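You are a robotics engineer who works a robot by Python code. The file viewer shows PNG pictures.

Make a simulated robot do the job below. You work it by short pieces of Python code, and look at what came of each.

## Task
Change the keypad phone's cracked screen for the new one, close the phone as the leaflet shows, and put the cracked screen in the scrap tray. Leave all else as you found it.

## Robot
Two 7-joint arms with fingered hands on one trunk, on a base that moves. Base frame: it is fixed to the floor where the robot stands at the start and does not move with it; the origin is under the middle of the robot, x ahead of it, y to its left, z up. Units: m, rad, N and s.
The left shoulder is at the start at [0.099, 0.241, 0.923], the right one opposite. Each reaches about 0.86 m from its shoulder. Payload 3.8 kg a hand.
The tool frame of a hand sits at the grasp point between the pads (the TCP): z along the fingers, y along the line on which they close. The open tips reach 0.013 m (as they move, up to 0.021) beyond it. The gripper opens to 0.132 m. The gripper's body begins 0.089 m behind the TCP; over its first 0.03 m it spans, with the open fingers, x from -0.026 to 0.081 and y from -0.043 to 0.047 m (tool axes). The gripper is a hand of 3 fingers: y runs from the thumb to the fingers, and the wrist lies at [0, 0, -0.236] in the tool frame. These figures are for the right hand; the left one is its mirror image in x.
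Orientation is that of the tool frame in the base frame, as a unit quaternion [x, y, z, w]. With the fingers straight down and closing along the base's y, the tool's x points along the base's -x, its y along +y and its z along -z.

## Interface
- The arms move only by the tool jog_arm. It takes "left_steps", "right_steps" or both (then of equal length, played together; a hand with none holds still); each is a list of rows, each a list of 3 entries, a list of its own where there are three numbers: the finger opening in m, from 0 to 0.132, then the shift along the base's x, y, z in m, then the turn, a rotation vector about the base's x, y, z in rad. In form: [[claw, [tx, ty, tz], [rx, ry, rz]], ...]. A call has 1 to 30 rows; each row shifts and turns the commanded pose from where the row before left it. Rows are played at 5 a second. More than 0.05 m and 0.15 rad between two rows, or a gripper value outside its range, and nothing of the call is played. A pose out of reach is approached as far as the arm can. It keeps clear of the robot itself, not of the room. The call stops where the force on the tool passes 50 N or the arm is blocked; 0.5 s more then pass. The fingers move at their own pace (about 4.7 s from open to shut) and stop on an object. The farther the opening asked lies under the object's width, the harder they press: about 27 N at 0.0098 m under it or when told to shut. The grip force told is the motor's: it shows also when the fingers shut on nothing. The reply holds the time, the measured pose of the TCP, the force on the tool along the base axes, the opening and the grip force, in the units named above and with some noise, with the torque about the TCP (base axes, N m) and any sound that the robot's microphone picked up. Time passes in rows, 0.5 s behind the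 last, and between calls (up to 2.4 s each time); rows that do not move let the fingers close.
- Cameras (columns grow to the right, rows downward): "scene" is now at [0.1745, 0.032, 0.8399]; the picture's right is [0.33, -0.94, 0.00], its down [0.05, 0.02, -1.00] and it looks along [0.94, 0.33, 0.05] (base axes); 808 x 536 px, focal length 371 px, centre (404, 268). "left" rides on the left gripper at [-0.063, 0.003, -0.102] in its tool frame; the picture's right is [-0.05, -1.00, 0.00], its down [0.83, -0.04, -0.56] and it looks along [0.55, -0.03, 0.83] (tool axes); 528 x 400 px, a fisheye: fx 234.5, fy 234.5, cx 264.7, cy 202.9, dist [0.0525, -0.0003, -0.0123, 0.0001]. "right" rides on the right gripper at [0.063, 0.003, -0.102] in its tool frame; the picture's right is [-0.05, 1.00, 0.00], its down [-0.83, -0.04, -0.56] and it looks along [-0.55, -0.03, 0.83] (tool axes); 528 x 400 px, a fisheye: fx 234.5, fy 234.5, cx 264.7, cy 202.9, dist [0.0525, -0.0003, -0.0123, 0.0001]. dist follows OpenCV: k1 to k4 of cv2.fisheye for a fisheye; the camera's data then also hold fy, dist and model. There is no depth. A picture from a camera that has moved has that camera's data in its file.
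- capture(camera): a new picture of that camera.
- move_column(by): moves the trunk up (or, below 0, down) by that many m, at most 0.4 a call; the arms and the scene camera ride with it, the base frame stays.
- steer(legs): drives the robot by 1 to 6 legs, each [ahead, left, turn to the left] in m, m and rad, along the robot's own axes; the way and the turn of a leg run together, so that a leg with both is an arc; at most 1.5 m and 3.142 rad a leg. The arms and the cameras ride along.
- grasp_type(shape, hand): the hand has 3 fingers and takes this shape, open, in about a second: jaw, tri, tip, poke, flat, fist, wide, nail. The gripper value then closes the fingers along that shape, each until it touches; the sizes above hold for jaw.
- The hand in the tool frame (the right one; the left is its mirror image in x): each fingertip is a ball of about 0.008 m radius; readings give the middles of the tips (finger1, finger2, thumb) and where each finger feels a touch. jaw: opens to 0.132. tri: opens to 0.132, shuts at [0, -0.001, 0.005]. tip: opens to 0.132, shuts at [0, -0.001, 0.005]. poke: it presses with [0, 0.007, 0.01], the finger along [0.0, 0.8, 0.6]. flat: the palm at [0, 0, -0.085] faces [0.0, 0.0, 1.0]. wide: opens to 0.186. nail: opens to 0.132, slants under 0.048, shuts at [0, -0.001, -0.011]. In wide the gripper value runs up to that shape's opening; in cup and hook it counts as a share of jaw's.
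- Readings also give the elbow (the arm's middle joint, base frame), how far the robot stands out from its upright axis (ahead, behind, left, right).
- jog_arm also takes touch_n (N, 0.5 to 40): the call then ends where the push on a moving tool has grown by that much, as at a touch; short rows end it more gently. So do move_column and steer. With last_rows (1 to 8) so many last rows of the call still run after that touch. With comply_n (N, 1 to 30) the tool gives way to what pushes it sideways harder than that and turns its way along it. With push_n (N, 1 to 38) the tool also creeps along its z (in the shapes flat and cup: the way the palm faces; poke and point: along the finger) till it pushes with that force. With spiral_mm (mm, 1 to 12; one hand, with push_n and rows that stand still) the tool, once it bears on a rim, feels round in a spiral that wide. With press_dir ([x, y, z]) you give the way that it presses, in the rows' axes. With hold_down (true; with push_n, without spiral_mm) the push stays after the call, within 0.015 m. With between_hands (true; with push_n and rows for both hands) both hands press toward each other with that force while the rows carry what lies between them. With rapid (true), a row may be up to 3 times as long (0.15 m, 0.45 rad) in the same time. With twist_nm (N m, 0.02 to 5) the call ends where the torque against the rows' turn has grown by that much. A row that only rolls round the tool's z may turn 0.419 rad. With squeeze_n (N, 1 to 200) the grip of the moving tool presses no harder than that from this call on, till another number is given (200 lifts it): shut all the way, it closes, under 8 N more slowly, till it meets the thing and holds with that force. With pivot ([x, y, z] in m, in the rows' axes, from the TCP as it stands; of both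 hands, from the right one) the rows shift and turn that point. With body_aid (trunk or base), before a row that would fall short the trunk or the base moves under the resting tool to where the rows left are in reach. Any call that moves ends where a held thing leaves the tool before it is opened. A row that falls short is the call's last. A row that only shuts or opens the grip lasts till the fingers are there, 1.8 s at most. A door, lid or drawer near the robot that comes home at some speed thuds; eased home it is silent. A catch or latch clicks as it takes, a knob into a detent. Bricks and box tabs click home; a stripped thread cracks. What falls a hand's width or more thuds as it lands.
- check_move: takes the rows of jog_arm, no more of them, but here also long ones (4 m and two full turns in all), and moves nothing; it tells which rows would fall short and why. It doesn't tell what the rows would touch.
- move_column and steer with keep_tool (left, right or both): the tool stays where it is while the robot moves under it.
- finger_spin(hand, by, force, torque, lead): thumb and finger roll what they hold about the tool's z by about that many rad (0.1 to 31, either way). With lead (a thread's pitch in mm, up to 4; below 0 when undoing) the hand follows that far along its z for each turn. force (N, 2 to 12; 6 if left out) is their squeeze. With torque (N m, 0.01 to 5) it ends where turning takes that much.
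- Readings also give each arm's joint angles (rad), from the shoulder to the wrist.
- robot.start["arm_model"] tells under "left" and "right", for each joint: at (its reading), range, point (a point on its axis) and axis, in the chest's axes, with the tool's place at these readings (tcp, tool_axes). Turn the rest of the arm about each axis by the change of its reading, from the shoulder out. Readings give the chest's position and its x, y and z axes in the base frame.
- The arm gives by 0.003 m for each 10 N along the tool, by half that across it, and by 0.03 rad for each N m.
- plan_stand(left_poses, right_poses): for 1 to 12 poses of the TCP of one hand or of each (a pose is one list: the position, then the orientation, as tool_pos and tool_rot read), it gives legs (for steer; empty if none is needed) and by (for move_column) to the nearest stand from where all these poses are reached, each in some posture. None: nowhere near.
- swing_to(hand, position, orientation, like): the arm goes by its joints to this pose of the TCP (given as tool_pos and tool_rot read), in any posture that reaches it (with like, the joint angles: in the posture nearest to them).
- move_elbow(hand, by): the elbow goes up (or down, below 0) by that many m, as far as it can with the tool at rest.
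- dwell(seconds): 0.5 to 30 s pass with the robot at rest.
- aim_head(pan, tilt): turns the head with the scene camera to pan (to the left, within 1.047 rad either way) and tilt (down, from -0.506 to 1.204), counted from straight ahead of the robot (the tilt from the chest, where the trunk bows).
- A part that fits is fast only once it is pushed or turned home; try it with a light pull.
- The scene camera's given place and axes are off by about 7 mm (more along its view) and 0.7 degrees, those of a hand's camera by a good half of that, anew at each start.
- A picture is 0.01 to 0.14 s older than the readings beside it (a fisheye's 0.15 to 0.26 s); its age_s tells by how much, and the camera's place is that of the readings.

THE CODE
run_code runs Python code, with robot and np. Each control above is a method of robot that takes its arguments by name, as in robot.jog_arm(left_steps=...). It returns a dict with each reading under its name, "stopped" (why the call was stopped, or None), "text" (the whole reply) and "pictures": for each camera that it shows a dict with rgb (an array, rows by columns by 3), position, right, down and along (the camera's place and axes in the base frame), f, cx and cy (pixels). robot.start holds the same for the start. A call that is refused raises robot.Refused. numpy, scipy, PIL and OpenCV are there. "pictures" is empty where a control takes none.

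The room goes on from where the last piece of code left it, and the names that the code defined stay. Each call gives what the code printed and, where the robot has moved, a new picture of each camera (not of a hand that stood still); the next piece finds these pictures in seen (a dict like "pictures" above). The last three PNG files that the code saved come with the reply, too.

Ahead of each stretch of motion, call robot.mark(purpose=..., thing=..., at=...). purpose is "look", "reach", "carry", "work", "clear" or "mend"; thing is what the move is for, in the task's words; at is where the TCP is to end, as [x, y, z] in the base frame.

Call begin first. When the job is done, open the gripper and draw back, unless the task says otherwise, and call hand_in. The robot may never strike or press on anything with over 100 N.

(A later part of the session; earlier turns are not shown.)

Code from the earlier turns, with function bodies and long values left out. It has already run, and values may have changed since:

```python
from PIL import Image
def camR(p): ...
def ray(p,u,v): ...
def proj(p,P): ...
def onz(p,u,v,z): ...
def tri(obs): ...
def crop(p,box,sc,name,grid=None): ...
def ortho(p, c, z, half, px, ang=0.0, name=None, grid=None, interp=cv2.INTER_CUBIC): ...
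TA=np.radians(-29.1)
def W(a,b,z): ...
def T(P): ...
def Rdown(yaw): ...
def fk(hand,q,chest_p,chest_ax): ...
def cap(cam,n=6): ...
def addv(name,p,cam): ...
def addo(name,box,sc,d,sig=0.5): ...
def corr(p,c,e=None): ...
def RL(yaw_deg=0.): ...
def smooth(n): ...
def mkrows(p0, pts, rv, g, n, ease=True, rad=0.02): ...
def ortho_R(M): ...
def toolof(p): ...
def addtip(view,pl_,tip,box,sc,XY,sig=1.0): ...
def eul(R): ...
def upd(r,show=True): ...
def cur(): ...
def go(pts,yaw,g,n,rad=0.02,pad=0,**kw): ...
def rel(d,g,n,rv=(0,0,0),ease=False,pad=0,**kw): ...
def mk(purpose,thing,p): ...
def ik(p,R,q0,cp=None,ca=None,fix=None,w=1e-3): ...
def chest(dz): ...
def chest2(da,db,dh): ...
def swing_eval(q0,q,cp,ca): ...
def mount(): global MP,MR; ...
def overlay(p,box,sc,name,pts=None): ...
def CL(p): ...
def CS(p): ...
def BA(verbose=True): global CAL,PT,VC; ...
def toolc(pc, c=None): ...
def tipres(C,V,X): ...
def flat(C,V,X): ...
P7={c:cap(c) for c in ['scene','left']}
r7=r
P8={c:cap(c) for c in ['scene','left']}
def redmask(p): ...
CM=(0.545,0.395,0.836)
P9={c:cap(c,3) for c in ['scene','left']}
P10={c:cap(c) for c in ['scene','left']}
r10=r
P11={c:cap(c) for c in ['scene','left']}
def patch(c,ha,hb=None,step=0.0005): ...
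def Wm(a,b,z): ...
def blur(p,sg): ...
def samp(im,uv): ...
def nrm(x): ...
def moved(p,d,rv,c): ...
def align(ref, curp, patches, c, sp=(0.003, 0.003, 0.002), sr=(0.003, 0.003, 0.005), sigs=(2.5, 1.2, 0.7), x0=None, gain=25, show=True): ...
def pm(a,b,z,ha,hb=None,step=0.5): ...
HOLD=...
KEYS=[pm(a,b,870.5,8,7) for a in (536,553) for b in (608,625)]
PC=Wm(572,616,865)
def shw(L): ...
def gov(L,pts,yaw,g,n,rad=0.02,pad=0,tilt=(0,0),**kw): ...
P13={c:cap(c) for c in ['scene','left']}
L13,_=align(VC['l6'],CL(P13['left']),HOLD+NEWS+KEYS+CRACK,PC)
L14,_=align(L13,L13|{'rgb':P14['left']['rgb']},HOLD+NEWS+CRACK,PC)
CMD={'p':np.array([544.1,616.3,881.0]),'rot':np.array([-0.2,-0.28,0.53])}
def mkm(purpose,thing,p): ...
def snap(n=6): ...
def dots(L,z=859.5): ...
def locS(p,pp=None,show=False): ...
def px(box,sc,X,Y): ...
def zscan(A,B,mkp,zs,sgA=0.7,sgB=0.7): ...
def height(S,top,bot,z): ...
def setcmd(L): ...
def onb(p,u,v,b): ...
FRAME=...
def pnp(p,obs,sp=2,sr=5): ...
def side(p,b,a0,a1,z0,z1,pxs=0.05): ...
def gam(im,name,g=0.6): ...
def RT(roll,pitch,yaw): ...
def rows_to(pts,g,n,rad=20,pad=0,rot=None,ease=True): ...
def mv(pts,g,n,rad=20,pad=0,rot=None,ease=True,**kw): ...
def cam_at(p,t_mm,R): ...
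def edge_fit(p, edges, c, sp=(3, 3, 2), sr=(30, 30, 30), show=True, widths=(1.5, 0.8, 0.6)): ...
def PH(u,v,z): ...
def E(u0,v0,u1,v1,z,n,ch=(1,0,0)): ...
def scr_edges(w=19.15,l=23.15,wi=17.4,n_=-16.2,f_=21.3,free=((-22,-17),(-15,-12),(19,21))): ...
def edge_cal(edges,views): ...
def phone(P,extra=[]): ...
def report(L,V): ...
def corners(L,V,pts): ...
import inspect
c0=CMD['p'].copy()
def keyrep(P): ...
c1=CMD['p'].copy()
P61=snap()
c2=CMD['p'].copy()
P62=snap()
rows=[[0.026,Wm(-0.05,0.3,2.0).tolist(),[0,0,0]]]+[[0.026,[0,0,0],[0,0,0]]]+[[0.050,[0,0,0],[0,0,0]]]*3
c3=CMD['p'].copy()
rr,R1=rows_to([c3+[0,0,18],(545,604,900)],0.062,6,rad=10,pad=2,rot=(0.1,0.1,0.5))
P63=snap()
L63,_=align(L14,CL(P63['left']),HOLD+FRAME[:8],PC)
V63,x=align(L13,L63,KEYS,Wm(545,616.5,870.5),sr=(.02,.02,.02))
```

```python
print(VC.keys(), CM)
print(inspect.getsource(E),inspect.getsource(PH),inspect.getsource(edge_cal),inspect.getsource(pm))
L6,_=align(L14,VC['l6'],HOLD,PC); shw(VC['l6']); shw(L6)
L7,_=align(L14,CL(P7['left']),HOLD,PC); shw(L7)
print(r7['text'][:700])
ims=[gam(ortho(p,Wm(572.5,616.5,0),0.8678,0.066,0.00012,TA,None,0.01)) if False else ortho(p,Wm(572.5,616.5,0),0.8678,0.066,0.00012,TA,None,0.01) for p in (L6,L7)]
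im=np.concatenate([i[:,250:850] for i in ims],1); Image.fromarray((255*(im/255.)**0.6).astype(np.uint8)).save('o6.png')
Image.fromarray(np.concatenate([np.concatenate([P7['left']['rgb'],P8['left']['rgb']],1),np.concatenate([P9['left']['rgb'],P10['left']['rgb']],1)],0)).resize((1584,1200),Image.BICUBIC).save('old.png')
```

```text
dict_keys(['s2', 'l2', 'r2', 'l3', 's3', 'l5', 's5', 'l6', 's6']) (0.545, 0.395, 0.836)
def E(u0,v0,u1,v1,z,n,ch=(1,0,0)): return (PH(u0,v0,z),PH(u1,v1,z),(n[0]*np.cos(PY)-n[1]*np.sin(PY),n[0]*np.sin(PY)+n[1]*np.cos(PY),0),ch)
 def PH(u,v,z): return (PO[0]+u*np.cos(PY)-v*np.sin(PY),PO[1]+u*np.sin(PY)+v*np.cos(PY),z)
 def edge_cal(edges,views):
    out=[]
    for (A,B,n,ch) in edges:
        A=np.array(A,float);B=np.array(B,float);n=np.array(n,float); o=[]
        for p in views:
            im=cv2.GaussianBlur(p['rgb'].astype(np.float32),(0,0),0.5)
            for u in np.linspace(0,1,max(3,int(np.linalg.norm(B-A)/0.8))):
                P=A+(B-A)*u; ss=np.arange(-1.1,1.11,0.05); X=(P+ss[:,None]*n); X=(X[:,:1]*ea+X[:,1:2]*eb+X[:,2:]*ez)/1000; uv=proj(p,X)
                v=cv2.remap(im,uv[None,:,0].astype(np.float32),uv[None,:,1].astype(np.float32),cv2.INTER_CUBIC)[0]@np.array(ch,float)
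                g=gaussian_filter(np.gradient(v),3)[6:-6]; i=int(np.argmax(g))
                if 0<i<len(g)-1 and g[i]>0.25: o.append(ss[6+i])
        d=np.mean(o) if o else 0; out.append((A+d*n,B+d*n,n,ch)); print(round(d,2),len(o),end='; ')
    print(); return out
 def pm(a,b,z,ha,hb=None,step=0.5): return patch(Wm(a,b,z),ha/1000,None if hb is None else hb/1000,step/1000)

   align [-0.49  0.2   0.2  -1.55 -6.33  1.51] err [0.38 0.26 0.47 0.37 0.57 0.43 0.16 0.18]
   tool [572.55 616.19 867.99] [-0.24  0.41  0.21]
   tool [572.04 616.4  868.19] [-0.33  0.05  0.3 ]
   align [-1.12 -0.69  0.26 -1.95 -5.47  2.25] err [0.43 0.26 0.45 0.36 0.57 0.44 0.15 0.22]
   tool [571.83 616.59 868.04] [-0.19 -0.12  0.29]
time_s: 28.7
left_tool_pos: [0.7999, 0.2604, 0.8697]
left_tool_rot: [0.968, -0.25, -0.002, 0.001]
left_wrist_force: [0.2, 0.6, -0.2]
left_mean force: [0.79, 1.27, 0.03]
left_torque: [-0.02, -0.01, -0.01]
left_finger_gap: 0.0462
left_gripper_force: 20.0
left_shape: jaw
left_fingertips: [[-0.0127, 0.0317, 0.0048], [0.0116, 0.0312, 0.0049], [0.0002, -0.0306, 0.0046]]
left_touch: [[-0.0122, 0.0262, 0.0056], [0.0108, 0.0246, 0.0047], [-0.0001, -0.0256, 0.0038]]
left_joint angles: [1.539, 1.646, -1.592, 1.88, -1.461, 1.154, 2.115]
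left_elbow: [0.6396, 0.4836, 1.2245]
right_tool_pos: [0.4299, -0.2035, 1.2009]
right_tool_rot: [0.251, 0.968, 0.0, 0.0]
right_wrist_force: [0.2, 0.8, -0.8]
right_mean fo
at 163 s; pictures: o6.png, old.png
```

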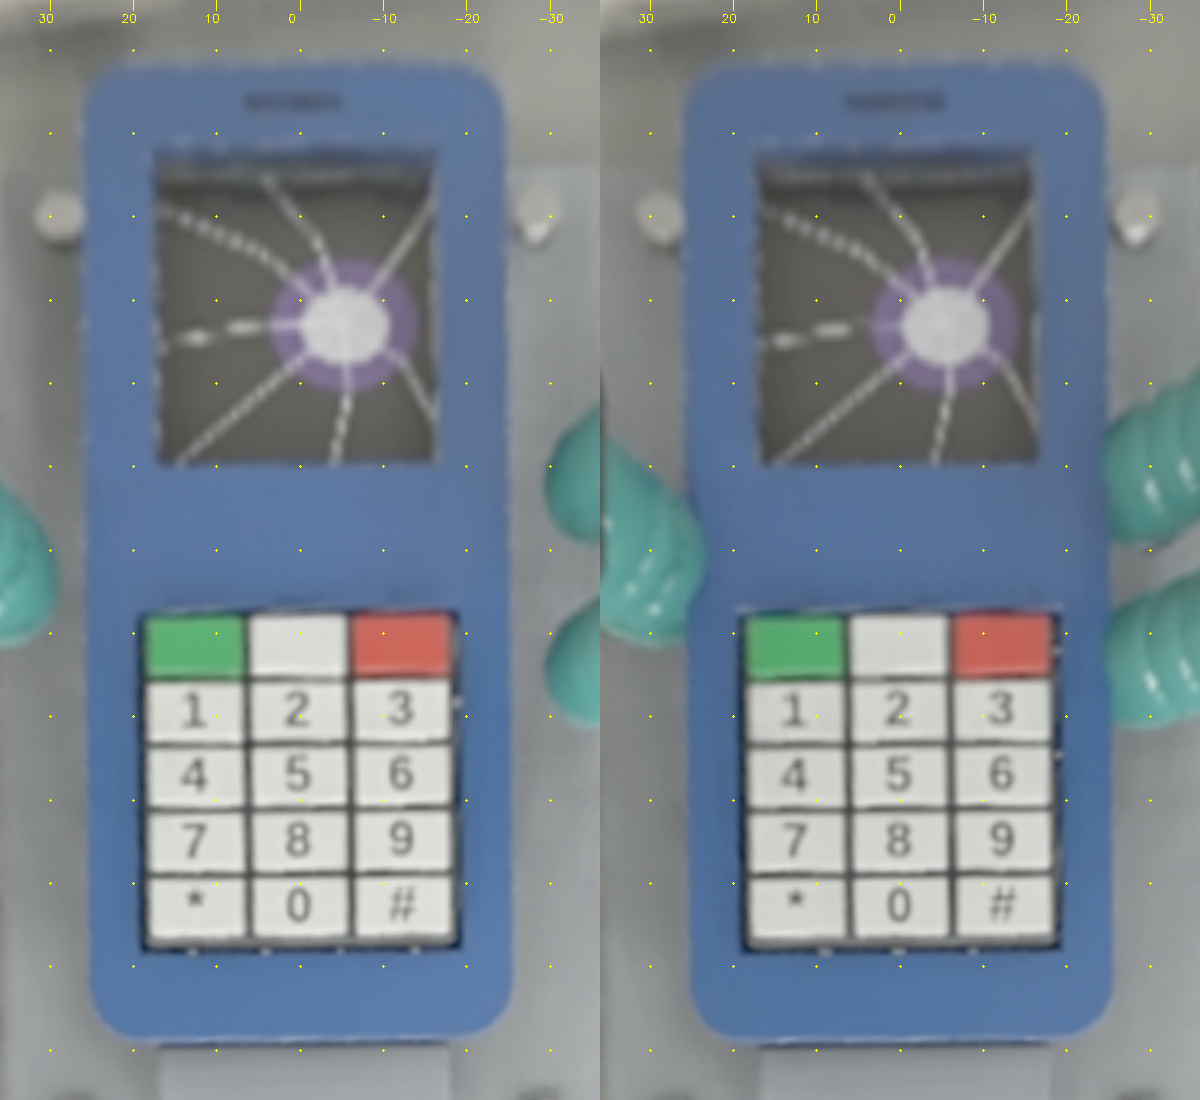

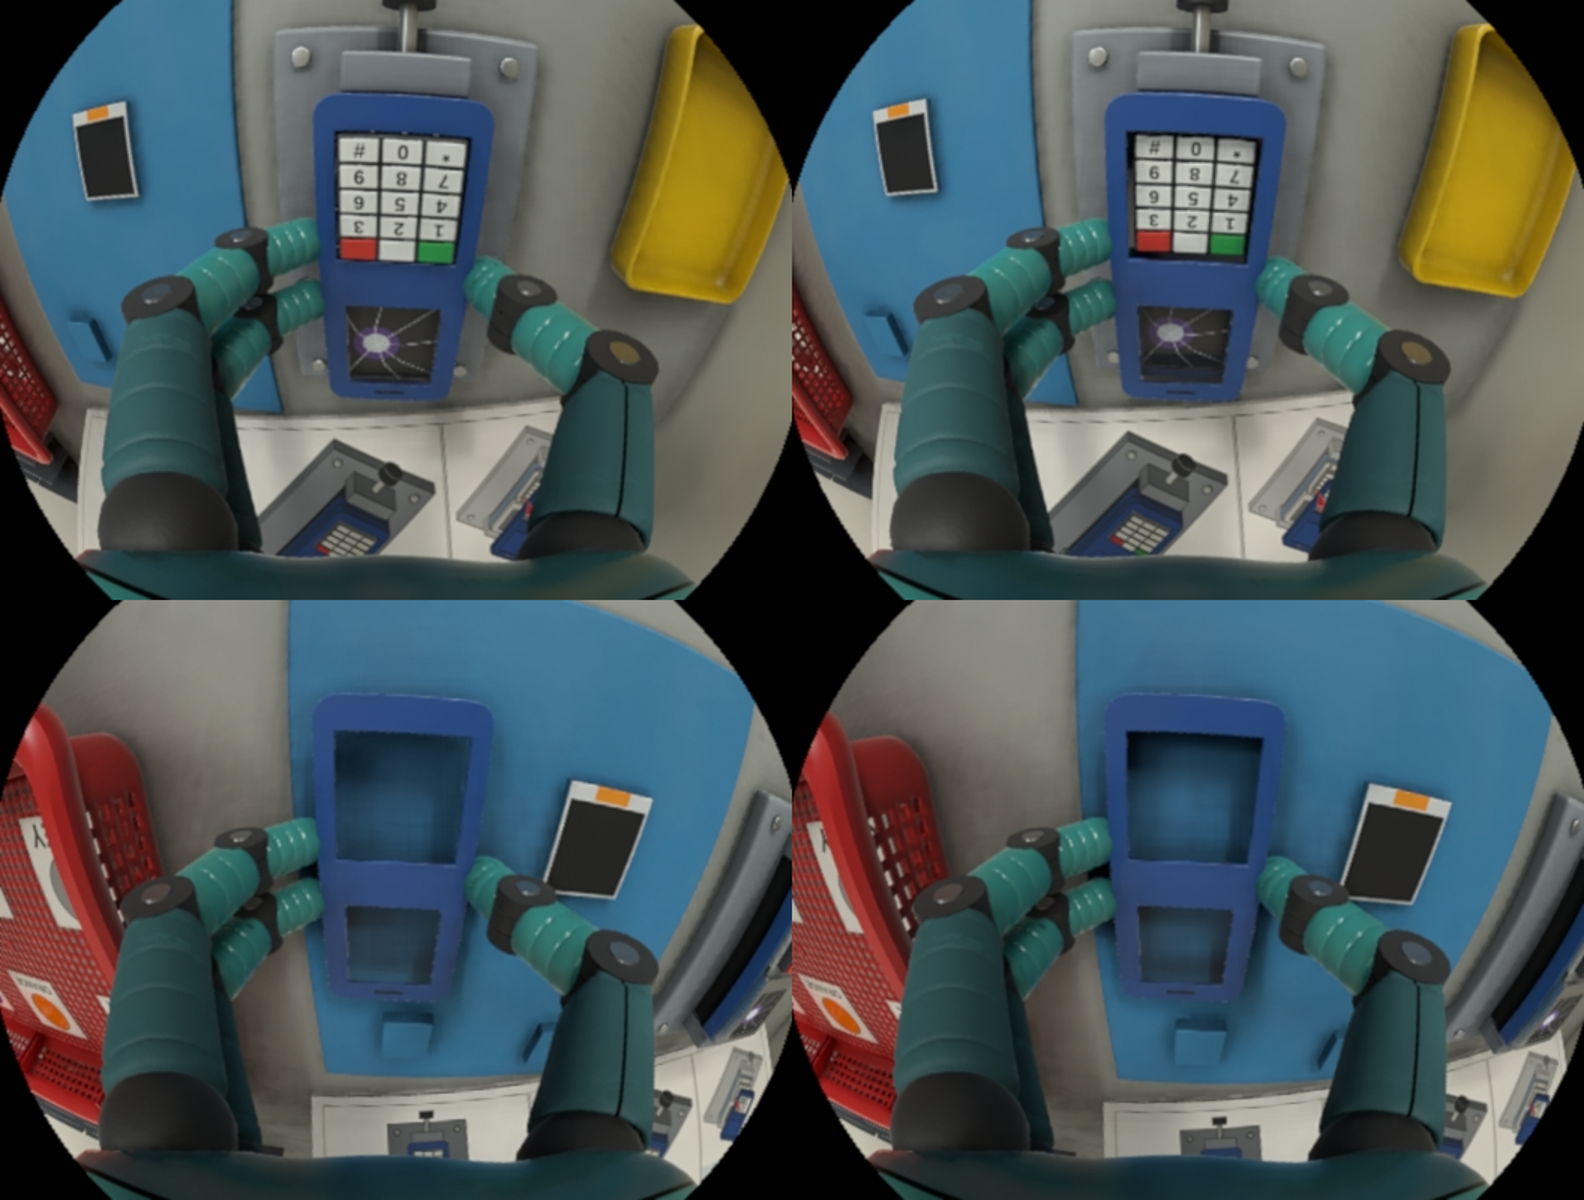

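```python
S63=locS(P63['scene'],show=True)
ims=[ortho(p,Wm(545,395,0),0.8322,0.070,0.00014,TA,None,0.01) for p in (S63,L63,CL(P11['left']))]
im=np.concatenate([i[:,230:770] for i in ims],1); Image.fromarray((255*(im/255.)**0.6).astype(np.uint8)).save('oc.png')
shw(CL(P10['left'])); shw(CL(P11['left'])); print(r10['text'][:650])
```

```text
align [-0.19 -0.19  0.04 -0.11 -0.36 -0.61] err [0.39 0.13 0.25 0.14 0.48 0.15 0.08 0.11 1.62 1.68 1.47 1.47 1.23]
   tool [544.73 394.98 838.1 ] [0.04 0.09 0.48]
   tool [544.81 394.93 838.13] [0.07 0.07 0.46]
time_s: 36.6
left_tool_pos: [0.6685, 0.08, 0.8383]
left_tool_rot: [0.969, -0.247, 0.0, 0.0]
left_wrist_force: [0.2, 0.1, 0.7]
left_torque: [0.03, 0.03, 0.0]
left_finger_gap: 0.0461
left_gripper_force: 19.9
left_shape: jaw
left_fingertips: [[-0.0127, 0.0317, 0.0048], [0.0116, 0.0312, 0.0049], [0.0002, -0.0306, 0.0046]]
left_touch: [[-0.0122, 0.0267, 0.0048], [0.0109, 0.0254, 0.0054], [-0.0003, -0.0252, 0.0042]]
left_joint angles: [1.616, 1.183, -1.59, 2.126, -1.698, 1.21, 2.889]
left_elbow: [0.7078, 0.3564, 1.1805]
right_tool_pos: [0.4298, -0.2037, 1.2008]
right_tool_rot: [0.251, 0.968, 0.0, 0.0]
right_wrist_force: [-0.4, -0.2, -1.0]
right_tor
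at 163 s; pictures: oc.png
```

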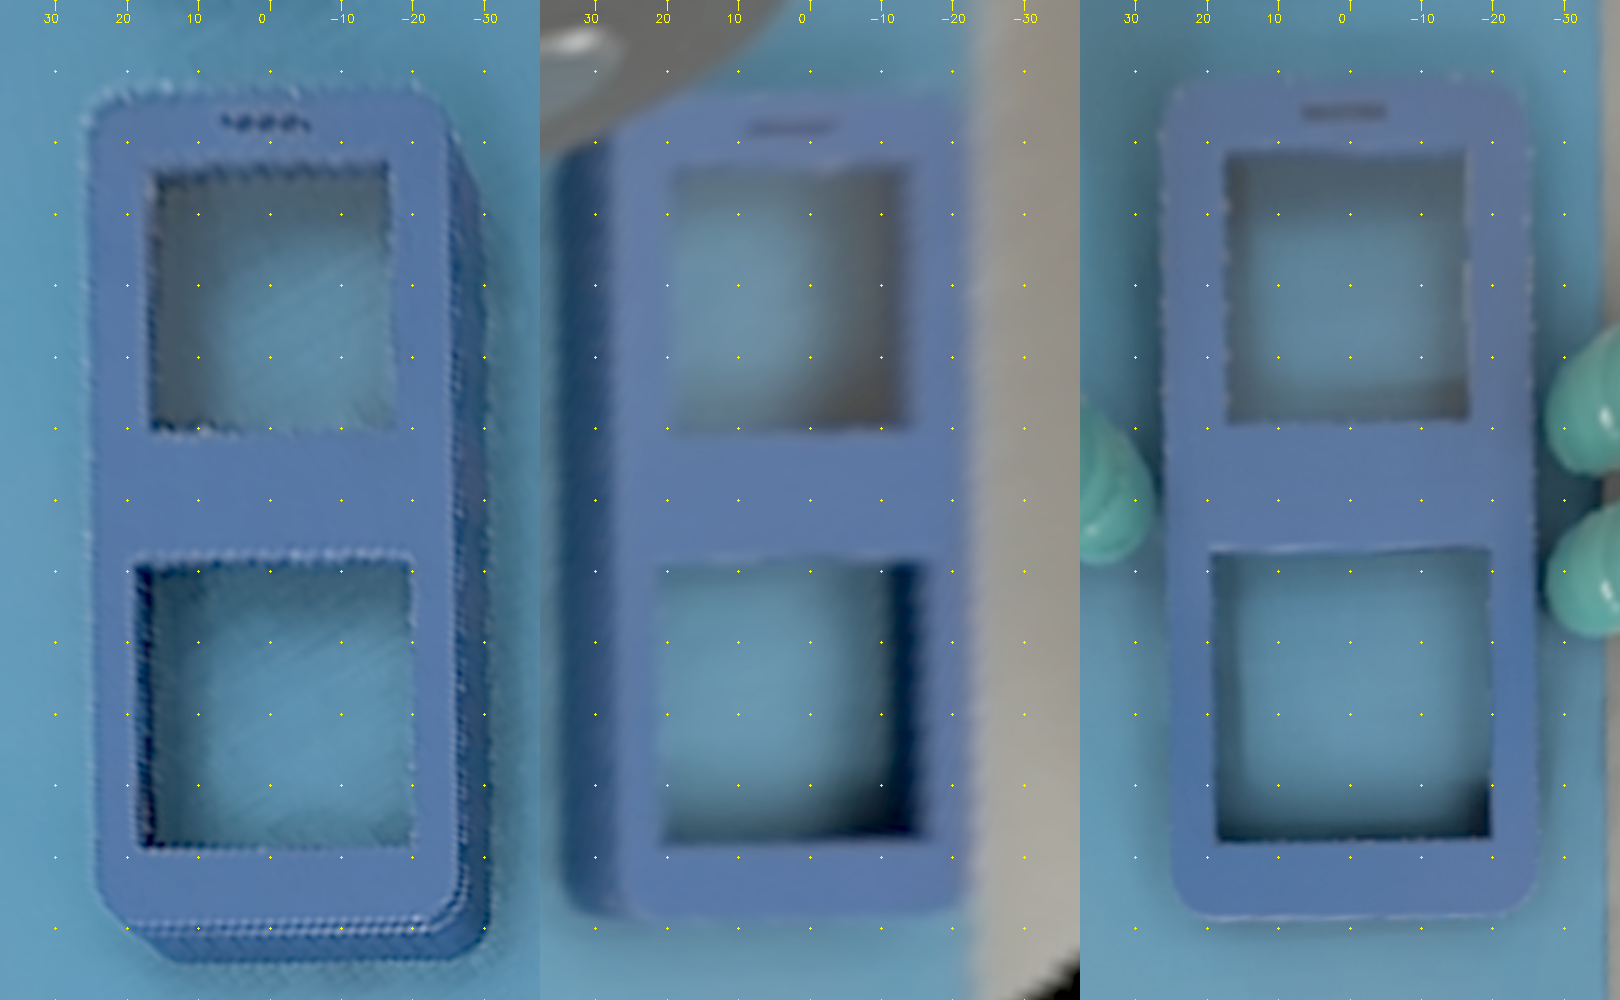

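```python
mkm('reach','front cover',(544,395.3,837))
r=mv([(544,540,900),(544,395.3,886),(544,395.3,848)],0.060,15,rad=30,pad=2)
P64=snap()
L11=CL(P11['left']); L64=CL(P64['left'])
CVP=[pm(545+a,395+b,832.2,3.5) for a,b in [(-48,-19.5),(-48,19),(-7,-19.5),(-7,19),(11,-17),(11,17),(48.5,-16.5),(48.5,17.5),(-56,-22),(-56,22)]]+[pm(599.3,396,832.2,3,8)]
V64,x=align(L11,L64,CVP,Wm(545,395,832))
report(V64,L11)
```

```text
time_s: 166.6 | left_mean force: [0.15, -0.26, 0.03] | left_finger_gap: 0.0601 | left_gripper_force: 0.2 | left_fingertips: [[-0.0115, 0.0382, 0.0054], [0.0124, 0.0374, 0.0054], [-0.0005, -0.0387, 0.0041]] | left_joint angles: [1.559, 1.197, -1.475, 2.136, -1.686, 1.29, 2.873]
  stopped: None tool(cam) [544.  394.7 849.7] read [544.9 395.4 849.8] rot [0.24 0.3  0.28] F [-1.1  0.5  0.3] Tq [ 0.01  0.02 -0.05] elbow [0.438 0.659 1.173]
   align [0.37 0.8  0.06 3.06 3.15 0.12] err [0.07 0.09 0.43 0.13 0.12 0.17 0.3  0.22 0.3  0.12 0.24]
  tool [544.44 395.45 849.74] [0.42 0.48 0.29] | home [544.81 394.93 838.13] [0.07 0.07 0.46] | to go [  0.36  -0.52 -11.61] [-0.35 -0.41  0.17]
at 167 s; pictures: scene, left
```

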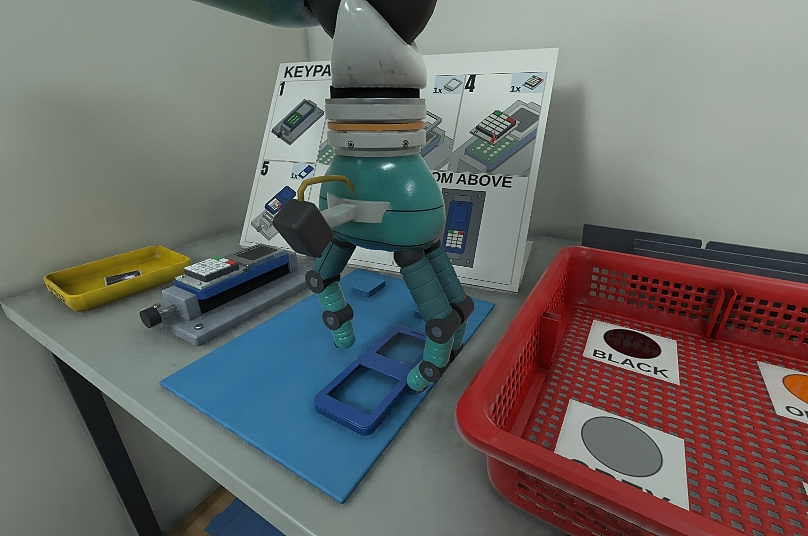

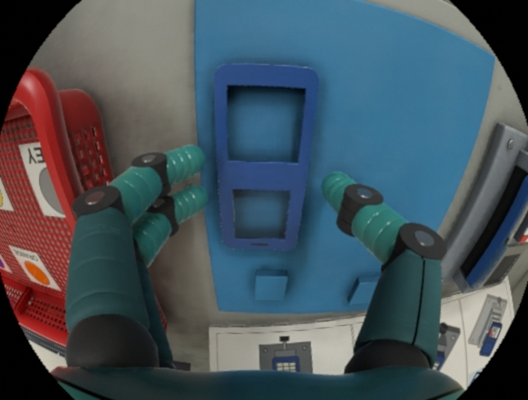

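```python
CG=CMD['p']+[0.6,-0.5,-13.2]
mkm('reach','front cover',CG)
r=mv([CG],0.055,5,pad=3,rot=(-0.2,-0.1,0.65))
P65=snap()
V65,x=align(L11,CL(P65['left']),CVP,Wm(545,395,832)); report(V65,L11)
crop(P65['scene'],(300,310,470,450),7,'s65.png',10)
```

```text
time_s: 168.7 | left_mean force: [-1.19, 0.05, 5.27] | left_finger_gap: 0.0548 | left_gripper_force: 0.1 | left_fingertips: [[-0.012, 0.0351, 0.0049], [0.0125, 0.0363, 0.0058], [0.0002, -0.0359, 0.0039]] | left_touch: [[-0.0114, 0.035, 0.0139], [0.0123, 0.0361, 0.0147], [0.0, -0.0389, 0.0139]] | left_joint angles: [1.548, 1.185, -1.503, 2.124, -1.71, 1.253, 2.88]
  stopped: None tool(cam) [544.9 393.4 838.1] read [545.5 393.9 838.5] rot [-0.37  0.04  0.78] F [-1.6  0.7  4.8] Tq [-0.13  0.07 -0.04] elbow [0.444 0.661 1.169]
   align [ 0.39  0.33 -0.08  0.31  3.96 -0.61] err [0.07 0.08 0.33 0.14 0.24 0.2  0.23 0.14 0.25 0.17 0.23]
  tool [545.31 393.71 838.06] [-0.36  0.26  0.74] | home [544.81 394.93 838.13] [0.07 0.07 0.46] | to go [-0.5   1.22  0.07] [ 0.42 -0.19 -0.28]
at 169 s; pictures: scene, left, s65.png
```

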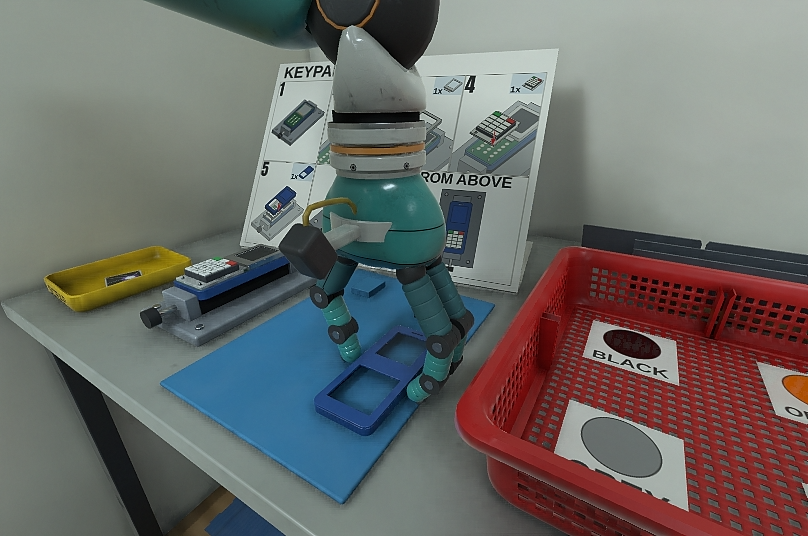

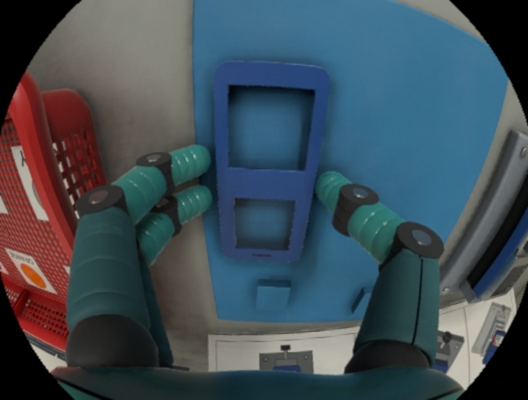

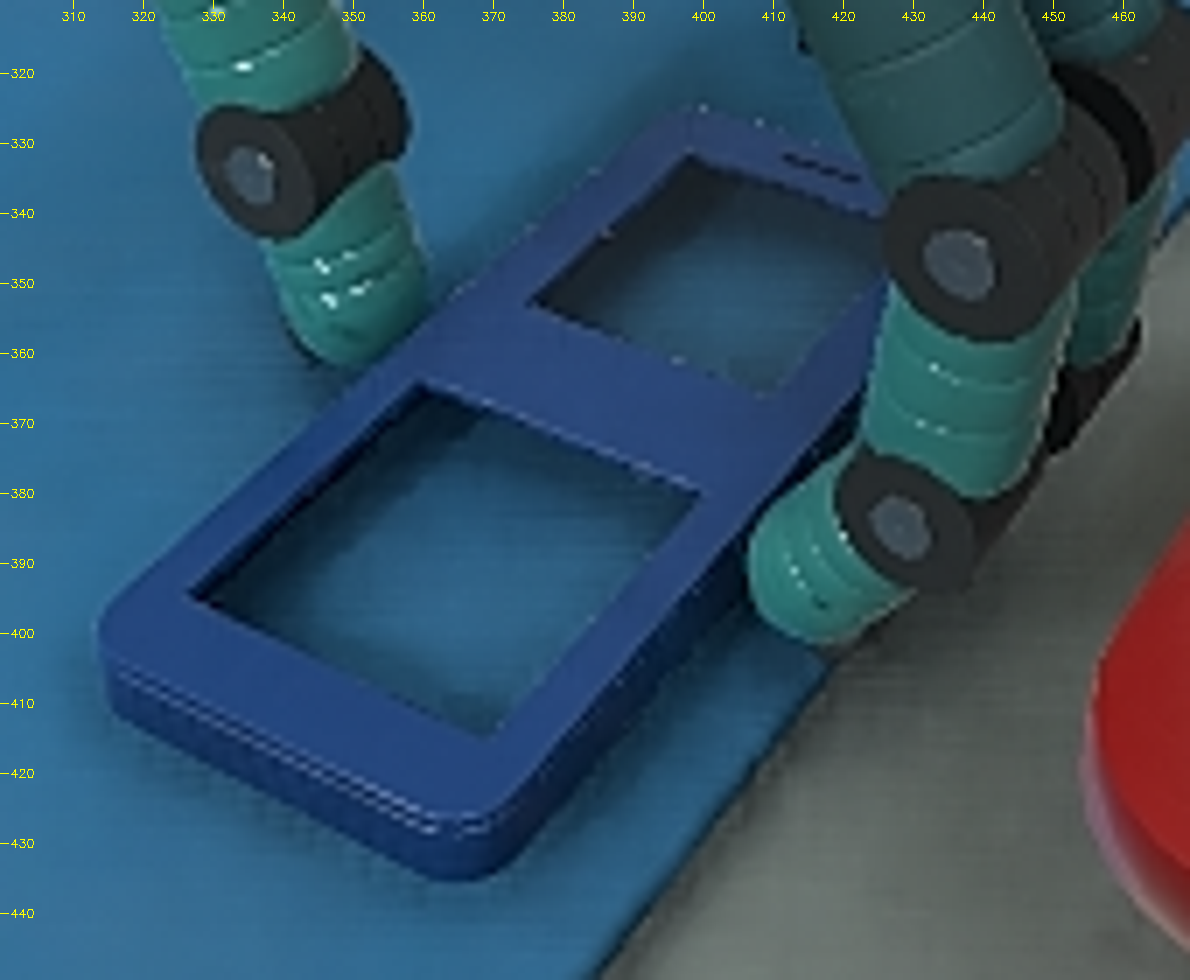

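```python
r=mv([CG+[-0.2,0.7,0.5]],0.038,2,pad=4,squeeze_n=10)
P66=snap()
V66,x=align(L11,CL(P66['left']),CVP,Wm(545,395,832),sr=(.02,.02,.02)); report(V66,L11)
crop(P66['scene'],(300,310,470,450),7,'s66.png',10)
```

```text
time_s: 170.8 | left_mean force: [0.32, -1.36, 5.23] | left_finger_gap: 0.0456 | left_gripper_force: 5.4 | left_fingertips: [[-0.0124, 0.0319, 0.0045], [0.0123, 0.0307, 0.0048], [0.0007, -0.0308, 0.0035]] | left_touch: [[-0.0121, 0.0274, 0.0077], [0.011, 0.0262, 0.008], [0.0003, -0.0269, 0.0092]] | left_joint angles: [1.548, 1.187, -1.501, 2.126, -1.714, 1.253, 2.882]
  stopped: None tool(cam) [545.9 394.4 838.2] read [546.1 395.4 838.5] rot [-0.29 -0.14  0.77] F [-0.2 -0.5  5.5] Tq [-0.01  0.03  0.01] elbow [0.441 0.658 1.171]
   align [-0.37  0.67  0.15 28.63  2.88  0.54] err [0.06 0.08 0.58 0.2  0.26 0.27 0.25 0.31 0.21 0.14 0.18]
  tool [545.53 394.85 838.36] [1.35 0.02 0.8 ] | home [544.81 394.93 838.13] [0.07 0.07 0.46] | to go [-0.72  0.09 -0.23] [-1.28  0.05 -0.34]
at 171 s; pictures: scene, left, s66.png
```

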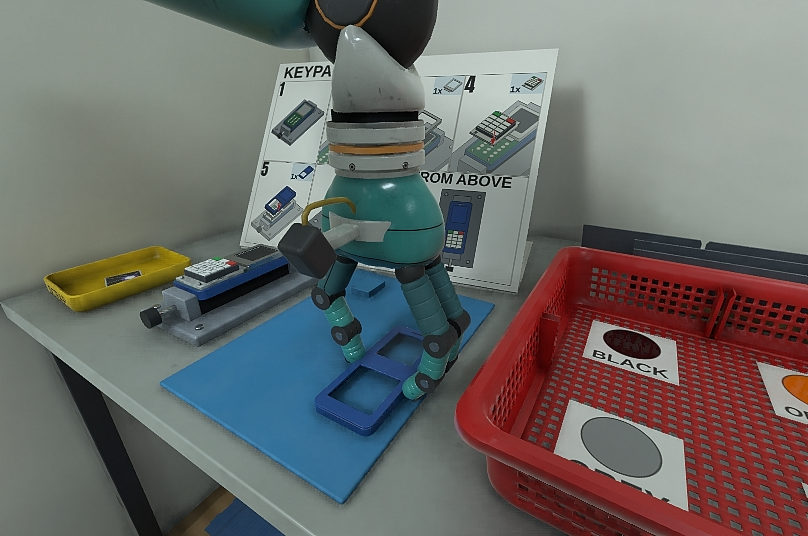

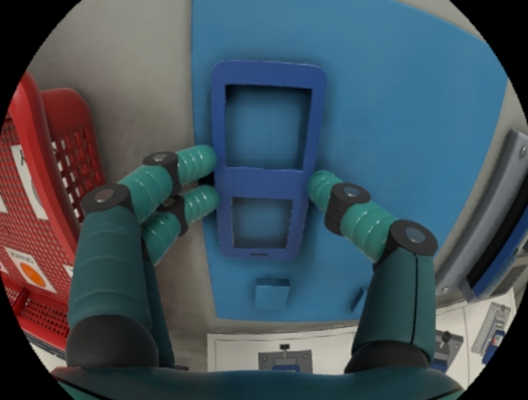

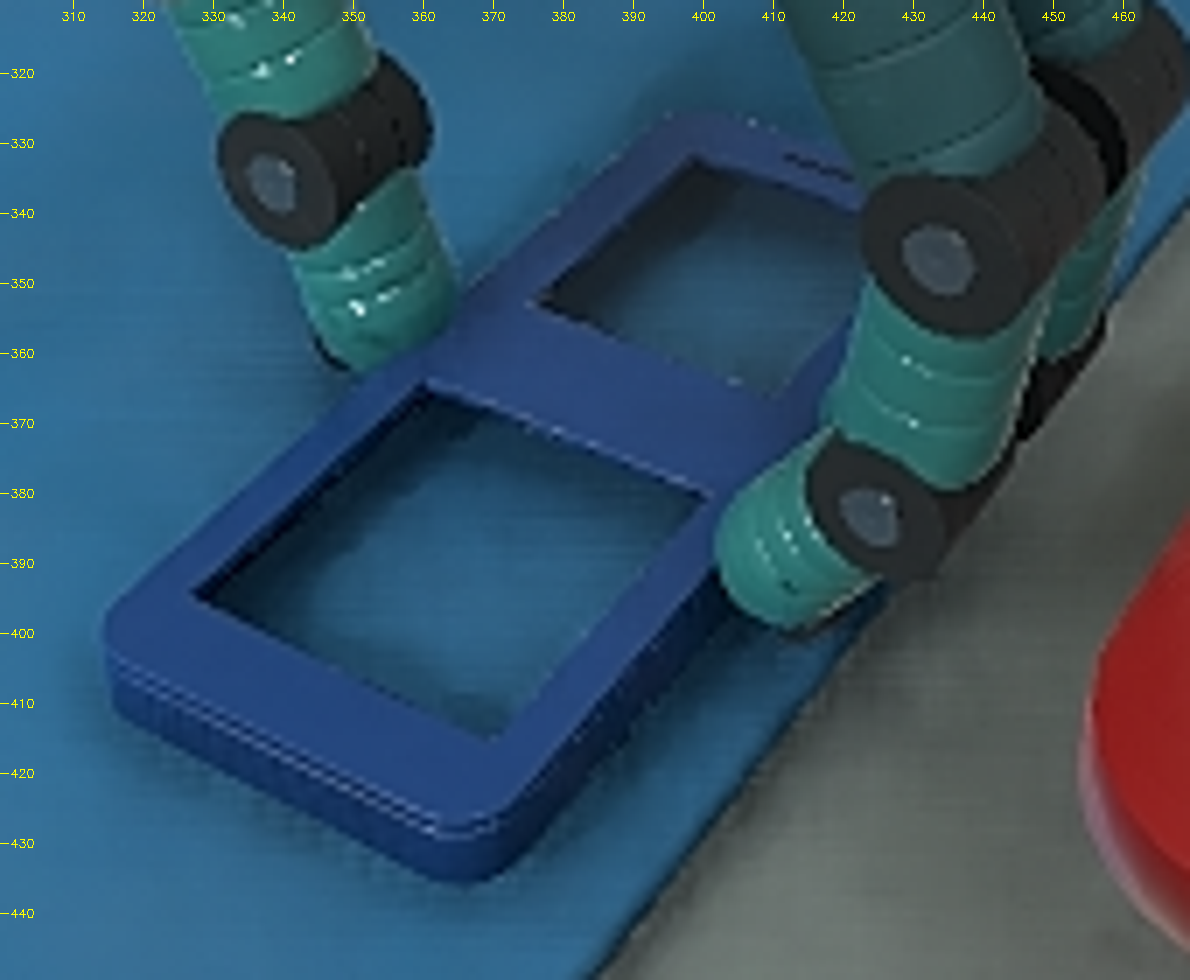

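```python
mkm('carry','front cover',(572.5,616.4,873))
c4=CMD['p'].copy()
r=mv([c4+[0,0,9]],0.038,4,pad=3)
P67=snap()
V67,x=align(L11,L11|{'rgb':P67['left']['rgb']},CVP,Wm(545,395,832),sr=(.02,.02,.02)); report(V67,L11)
crop(P67['scene'],(300,300,470,440),7,'s67.png',10)
```

```text
time_s: 172.7 | left_mean force: [0.11, 0.04, 0.96] | left_finger_gap: 0.0356 | left_gripper_force: 1.4 | left_fingertips: [[-0.0117, 0.0272, 0.0053], [0.0121, 0.0258, 0.0057], [0.0001, -0.0269, 0.0041]] | left_touch: [[-0.011, 0.0204, 0.0057], [0.0123, 0.0202, 0.0088], [-0.0029, -0.0266, 0.0136]] | left_joint angles: [1.559, 1.197, -1.492, 2.135, -1.695, 1.269, 2.88]
  stopped: None tool(cam) [546.  395.3 845.3] read [546.1 395.5 846.2] rot [-0.2   0.    0.76] F [-0.1  0.2  1.2] Tq [ 0.06 -0.01 -0.02] elbow [0.439 0.66  1.176]
   align [  0.62  -5.87   3.68 107.34   3.81  15.57] err [0.08 0.08 0.33 0.92 0.33 0.73 0.3  0.17 0.44 0.29 0.34]
  tool [545.45 388.41 841.76] [6.22 0.26 1.36] | home [544.81 394.93 838.13] [0.07 0.07 0.46] | to go [-0.65  6.53 -3.63] [-6.15 -0.19 -0.9 ]
at 173 s; pictures: scene, left, s67.png
```

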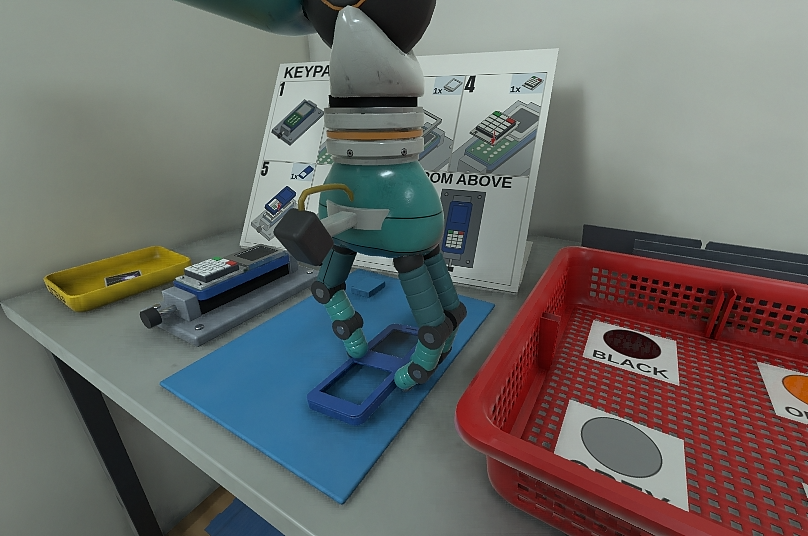

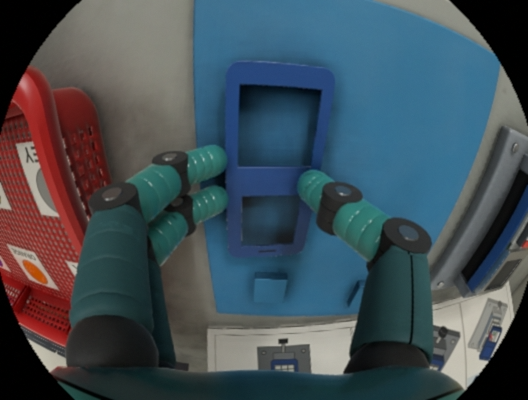

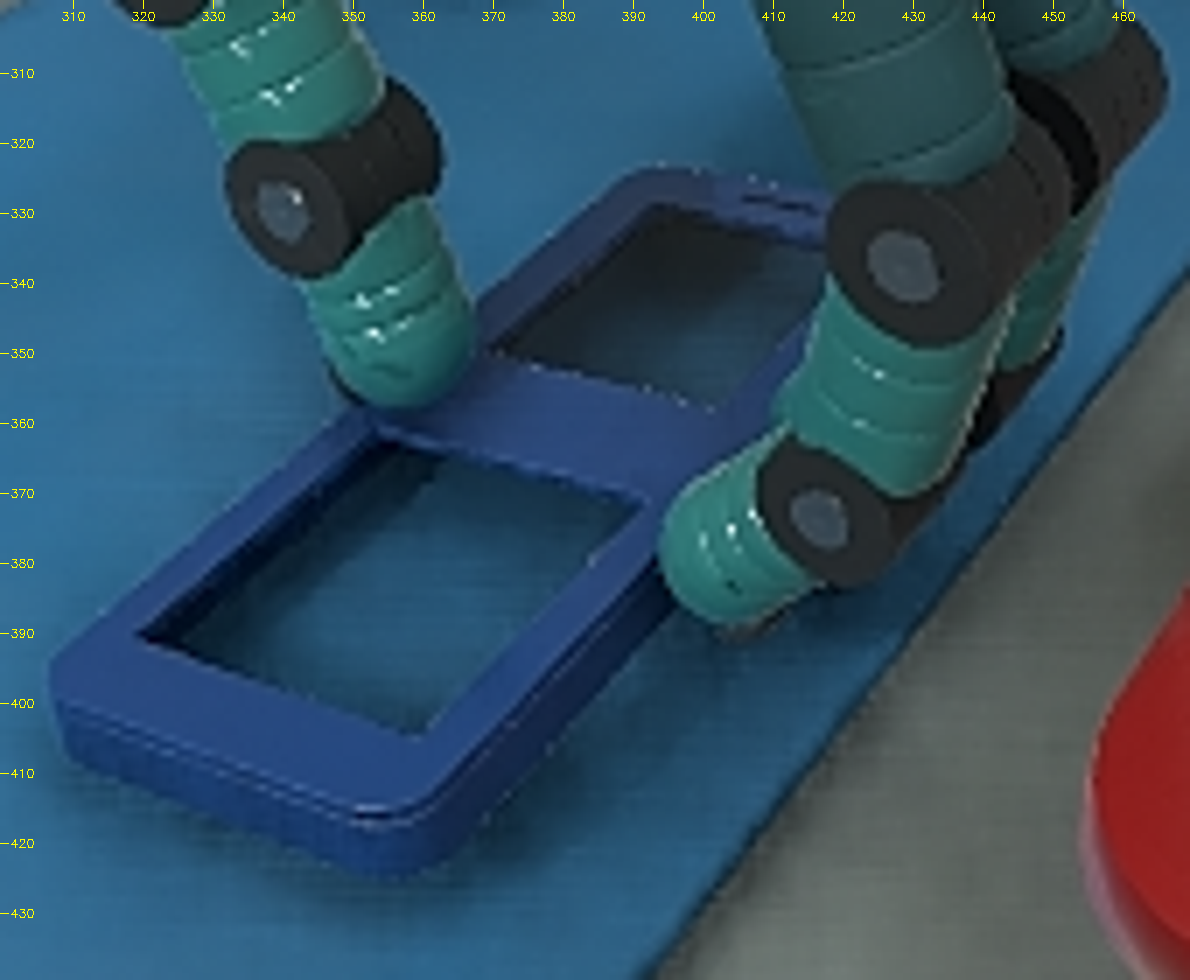

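```python
mkm('mend','front cover',(544.5,420,856))
c5=CMD['p'].copy()
rows=[[0.056,Wm(0,0,0.3).tolist(),[0,0,0]]]*4; CMD['p']=c5+[0,0,1.2]
rr,R1=rows_to([c5+[0,2,9],(544.5,420,856)],0.075,5,rad=6,pad=0,rot=(-1.1,0.3,0.6))
r=upd(robot.jog_arm(left_steps=rows+rr)); CMD['p']=np.array([544.5,420,856.]); CMD['R']=R1
if not r['stopped']:
    r=upd(robot.grasp_type(shape='nail',hand='left'))
P68=snap()
L68=CL(P68['left'])
S68=locS(P68['scene'])
ims=[ortho(p,Wm(545,400,0),0.8322,0.070,0.00014,TA,None,0.01) for p in (S68,L68)]
im=np.concatenate([i[:,200:800] for i in ims],1); Image.fromarray((255*(im/255.)**0.6).astype(np.uint8)).save('oc.png')
```

```text
time_s: 175.6 | left_finger_gap: 0.0746 | left_gripper_force: 0.1 | left_fingertips: [[-0.0122, 0.0452, 0.0058], [0.0126, 0.0447, 0.0045], [-0.0002, -0.0463, 0.0041]] | left_joint angles: [1.55, 1.288, -1.473, 2.152, -1.656, 1.257, 2.8]
  stopped: None tool(cam) [544.7 419.6 856. ] read [543.7 419.6 857.9] rot [-1.05  0.18  0.8 ] F [0.3 0.3 0.1] Tq [-0.05  0.02  0.01] elbow [0.42  0.677 1.182]
time_s: 176.5 | left_finger_gap: 0.1321 | left_gripper_force: 0.1 | left_fingertips: [[-0.0125, 0.0741, 0.0061], [0.0115, 0.0725, 0.0069], [0.0004, -0.0739, 0.0046]] | left_joint angles: [1.55, 1.286, -1.473, 2.152, -1.656, 1.258, 2.801]
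  stopped: None tool(cam) [545.  419.4 856.1] read [543.8 419.4 858.1] rot [-1.    0.19  0.8 ] F [-0.3 -0.3 -0.5] Tq [ 0.03 -0.02  0.01] elbow [0.419 0.676 1.183]
at 177 s; pictures: scene, left, oc.png
```

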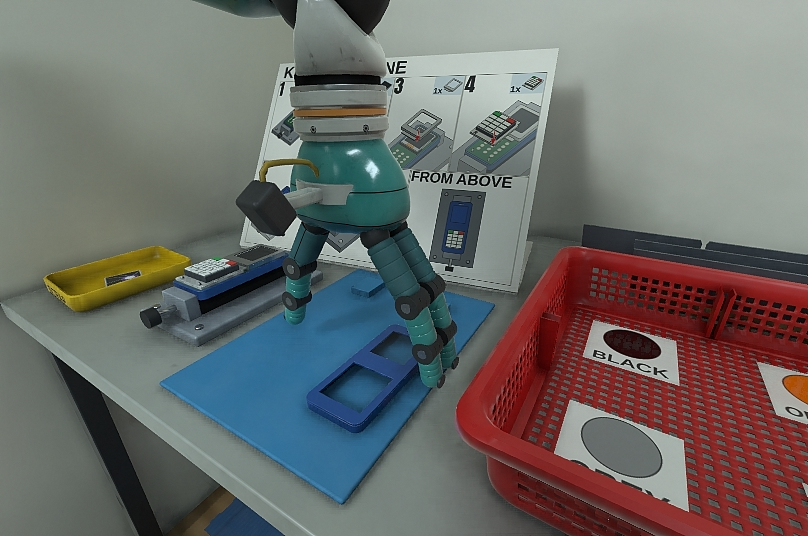

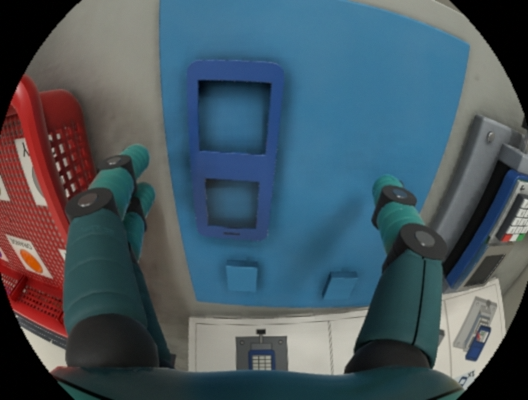

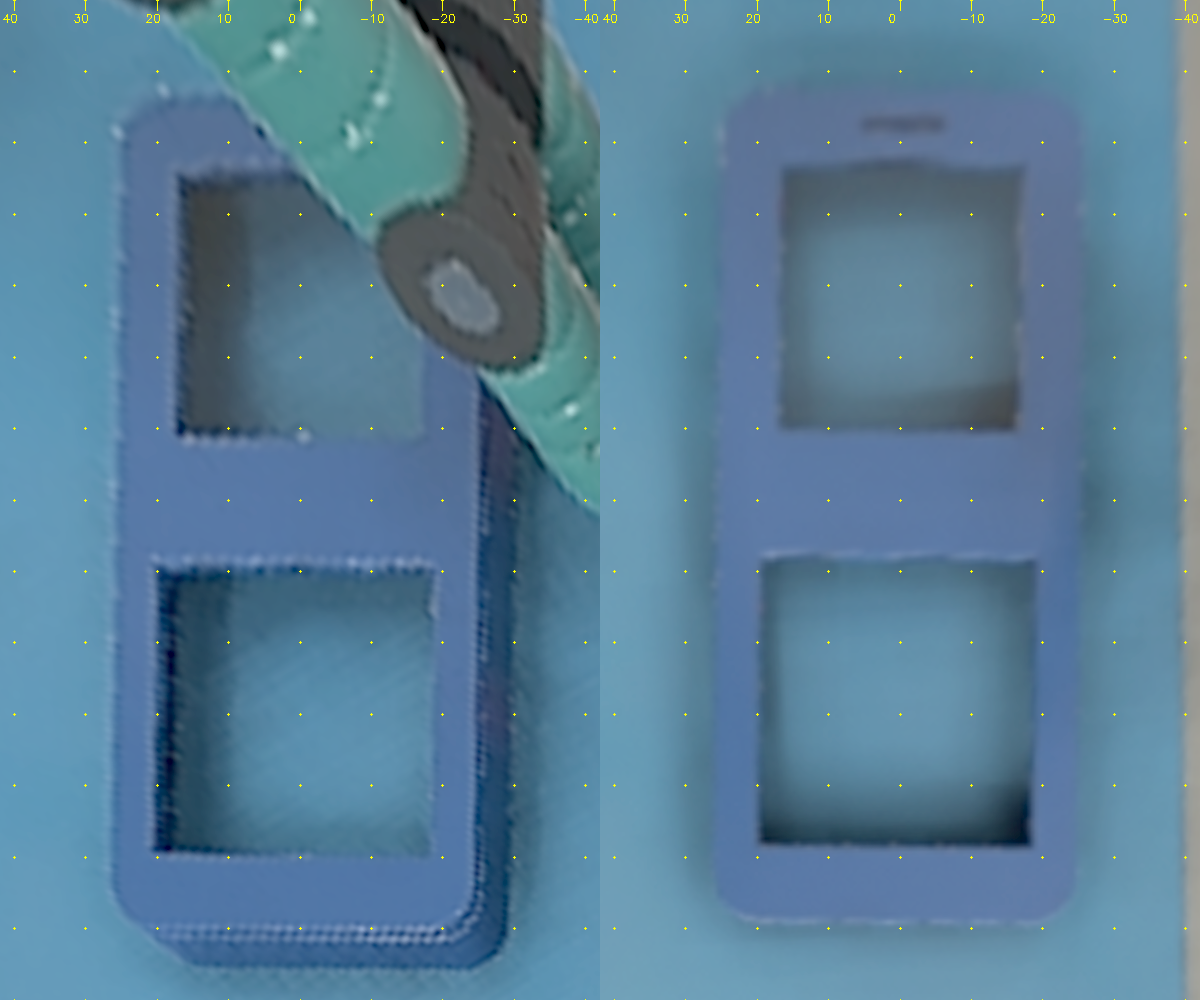

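```python
V68,x=align(L11,L68,CVP,Wm(545,395,832),x0=[0.7,-5.3,0,0,0,17]); d,dr=report(V68,L11)
tgt=CMD['p']+[d[0]+0.2-0.45,d[1]-0.55,d[2]-1.0]; print(tgt)
mkm('reach','front cover',tgt+[0,0,-10])
# fingers close first (about 3 s) while the hand drifts over; the descent comes at the end
r1,_=rows_to([(tgt[0],tgt[1],850)],0.048,14,rot=(-1.1,0.2,-0.7))
R1=_; CMD['p']=np.array([tgt[0],tgt[1],850.]); CMD['R']=R1
r2,_=rows_to([tgt+[0,0,9.5]],0.048,2,pad=2)
r=upd(robot.jog_arm(left_steps=r1+r2,touch_n=6)); CMD['p']=tgt+[0,0,9.5]
P69=snap()
V69,x=align(L11,CL(P69['left']),CVP,Wm(545,395,832),x0=[0.7,-5.3,0,0,0,17]); d,dr=report(V69,L11)
```

```text
align [ 0.74 -4.88  1.46  1.27  2.11 24.55] err [0.08 0.08 0.33 0.17 0.22 0.13 0.22 0.18 0.34 0.32 0.23]
  tool [545.19 414.48 857.63] [-0.92  0.3   2.21] | home [544.81 394.93 838.13] [0.07 0.07 0.46] | to go [ -0.39 -19.55 -19.51] [ 0.99 -0.23 -1.74]
[543.8604 399.9034 835.4921]
time_s: 181.9 | left_mean force: [-0.03, 0.33, -0.16] | left_finger_gap: 0.0486 | left_gripper_force: 0.1 | left_fingertips: [[-0.0122, 0.032, -0.0109], [0.0117, 0.0317, -0.0115], [0.0001, -0.0326, -0.0125]] | left_joint angles: [1.541, 1.218, -1.477, 2.136, -1.689, 1.26, 2.831]
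  stopped: None tool(cam) [544.8 400.  845.8] read [545.  399.5 846.7] rot [-0.97  0.12 -0.75] F [0.2 0.  0.4] Tq [0.01 0.02 0.01] elbow [0.435 0.669 1.174]
   align [ 0.76 -5.42  0.48  2.49  4.98 25.88] err [0.09 0.08 0.26 0.14 0.14 0.21 0.2  0.25 0.27 0.16 0.24]
  tool [545.48 394.52 846.33] [-0.84  0.39  0.74] | home [544.81 394.93 838.13] [0.07 0.07 0.46] | to go [-0.67  0.41 -8.2 ] [ 0.9  -0.32 -0.28]
at 182 s; pictures: scene, left
```

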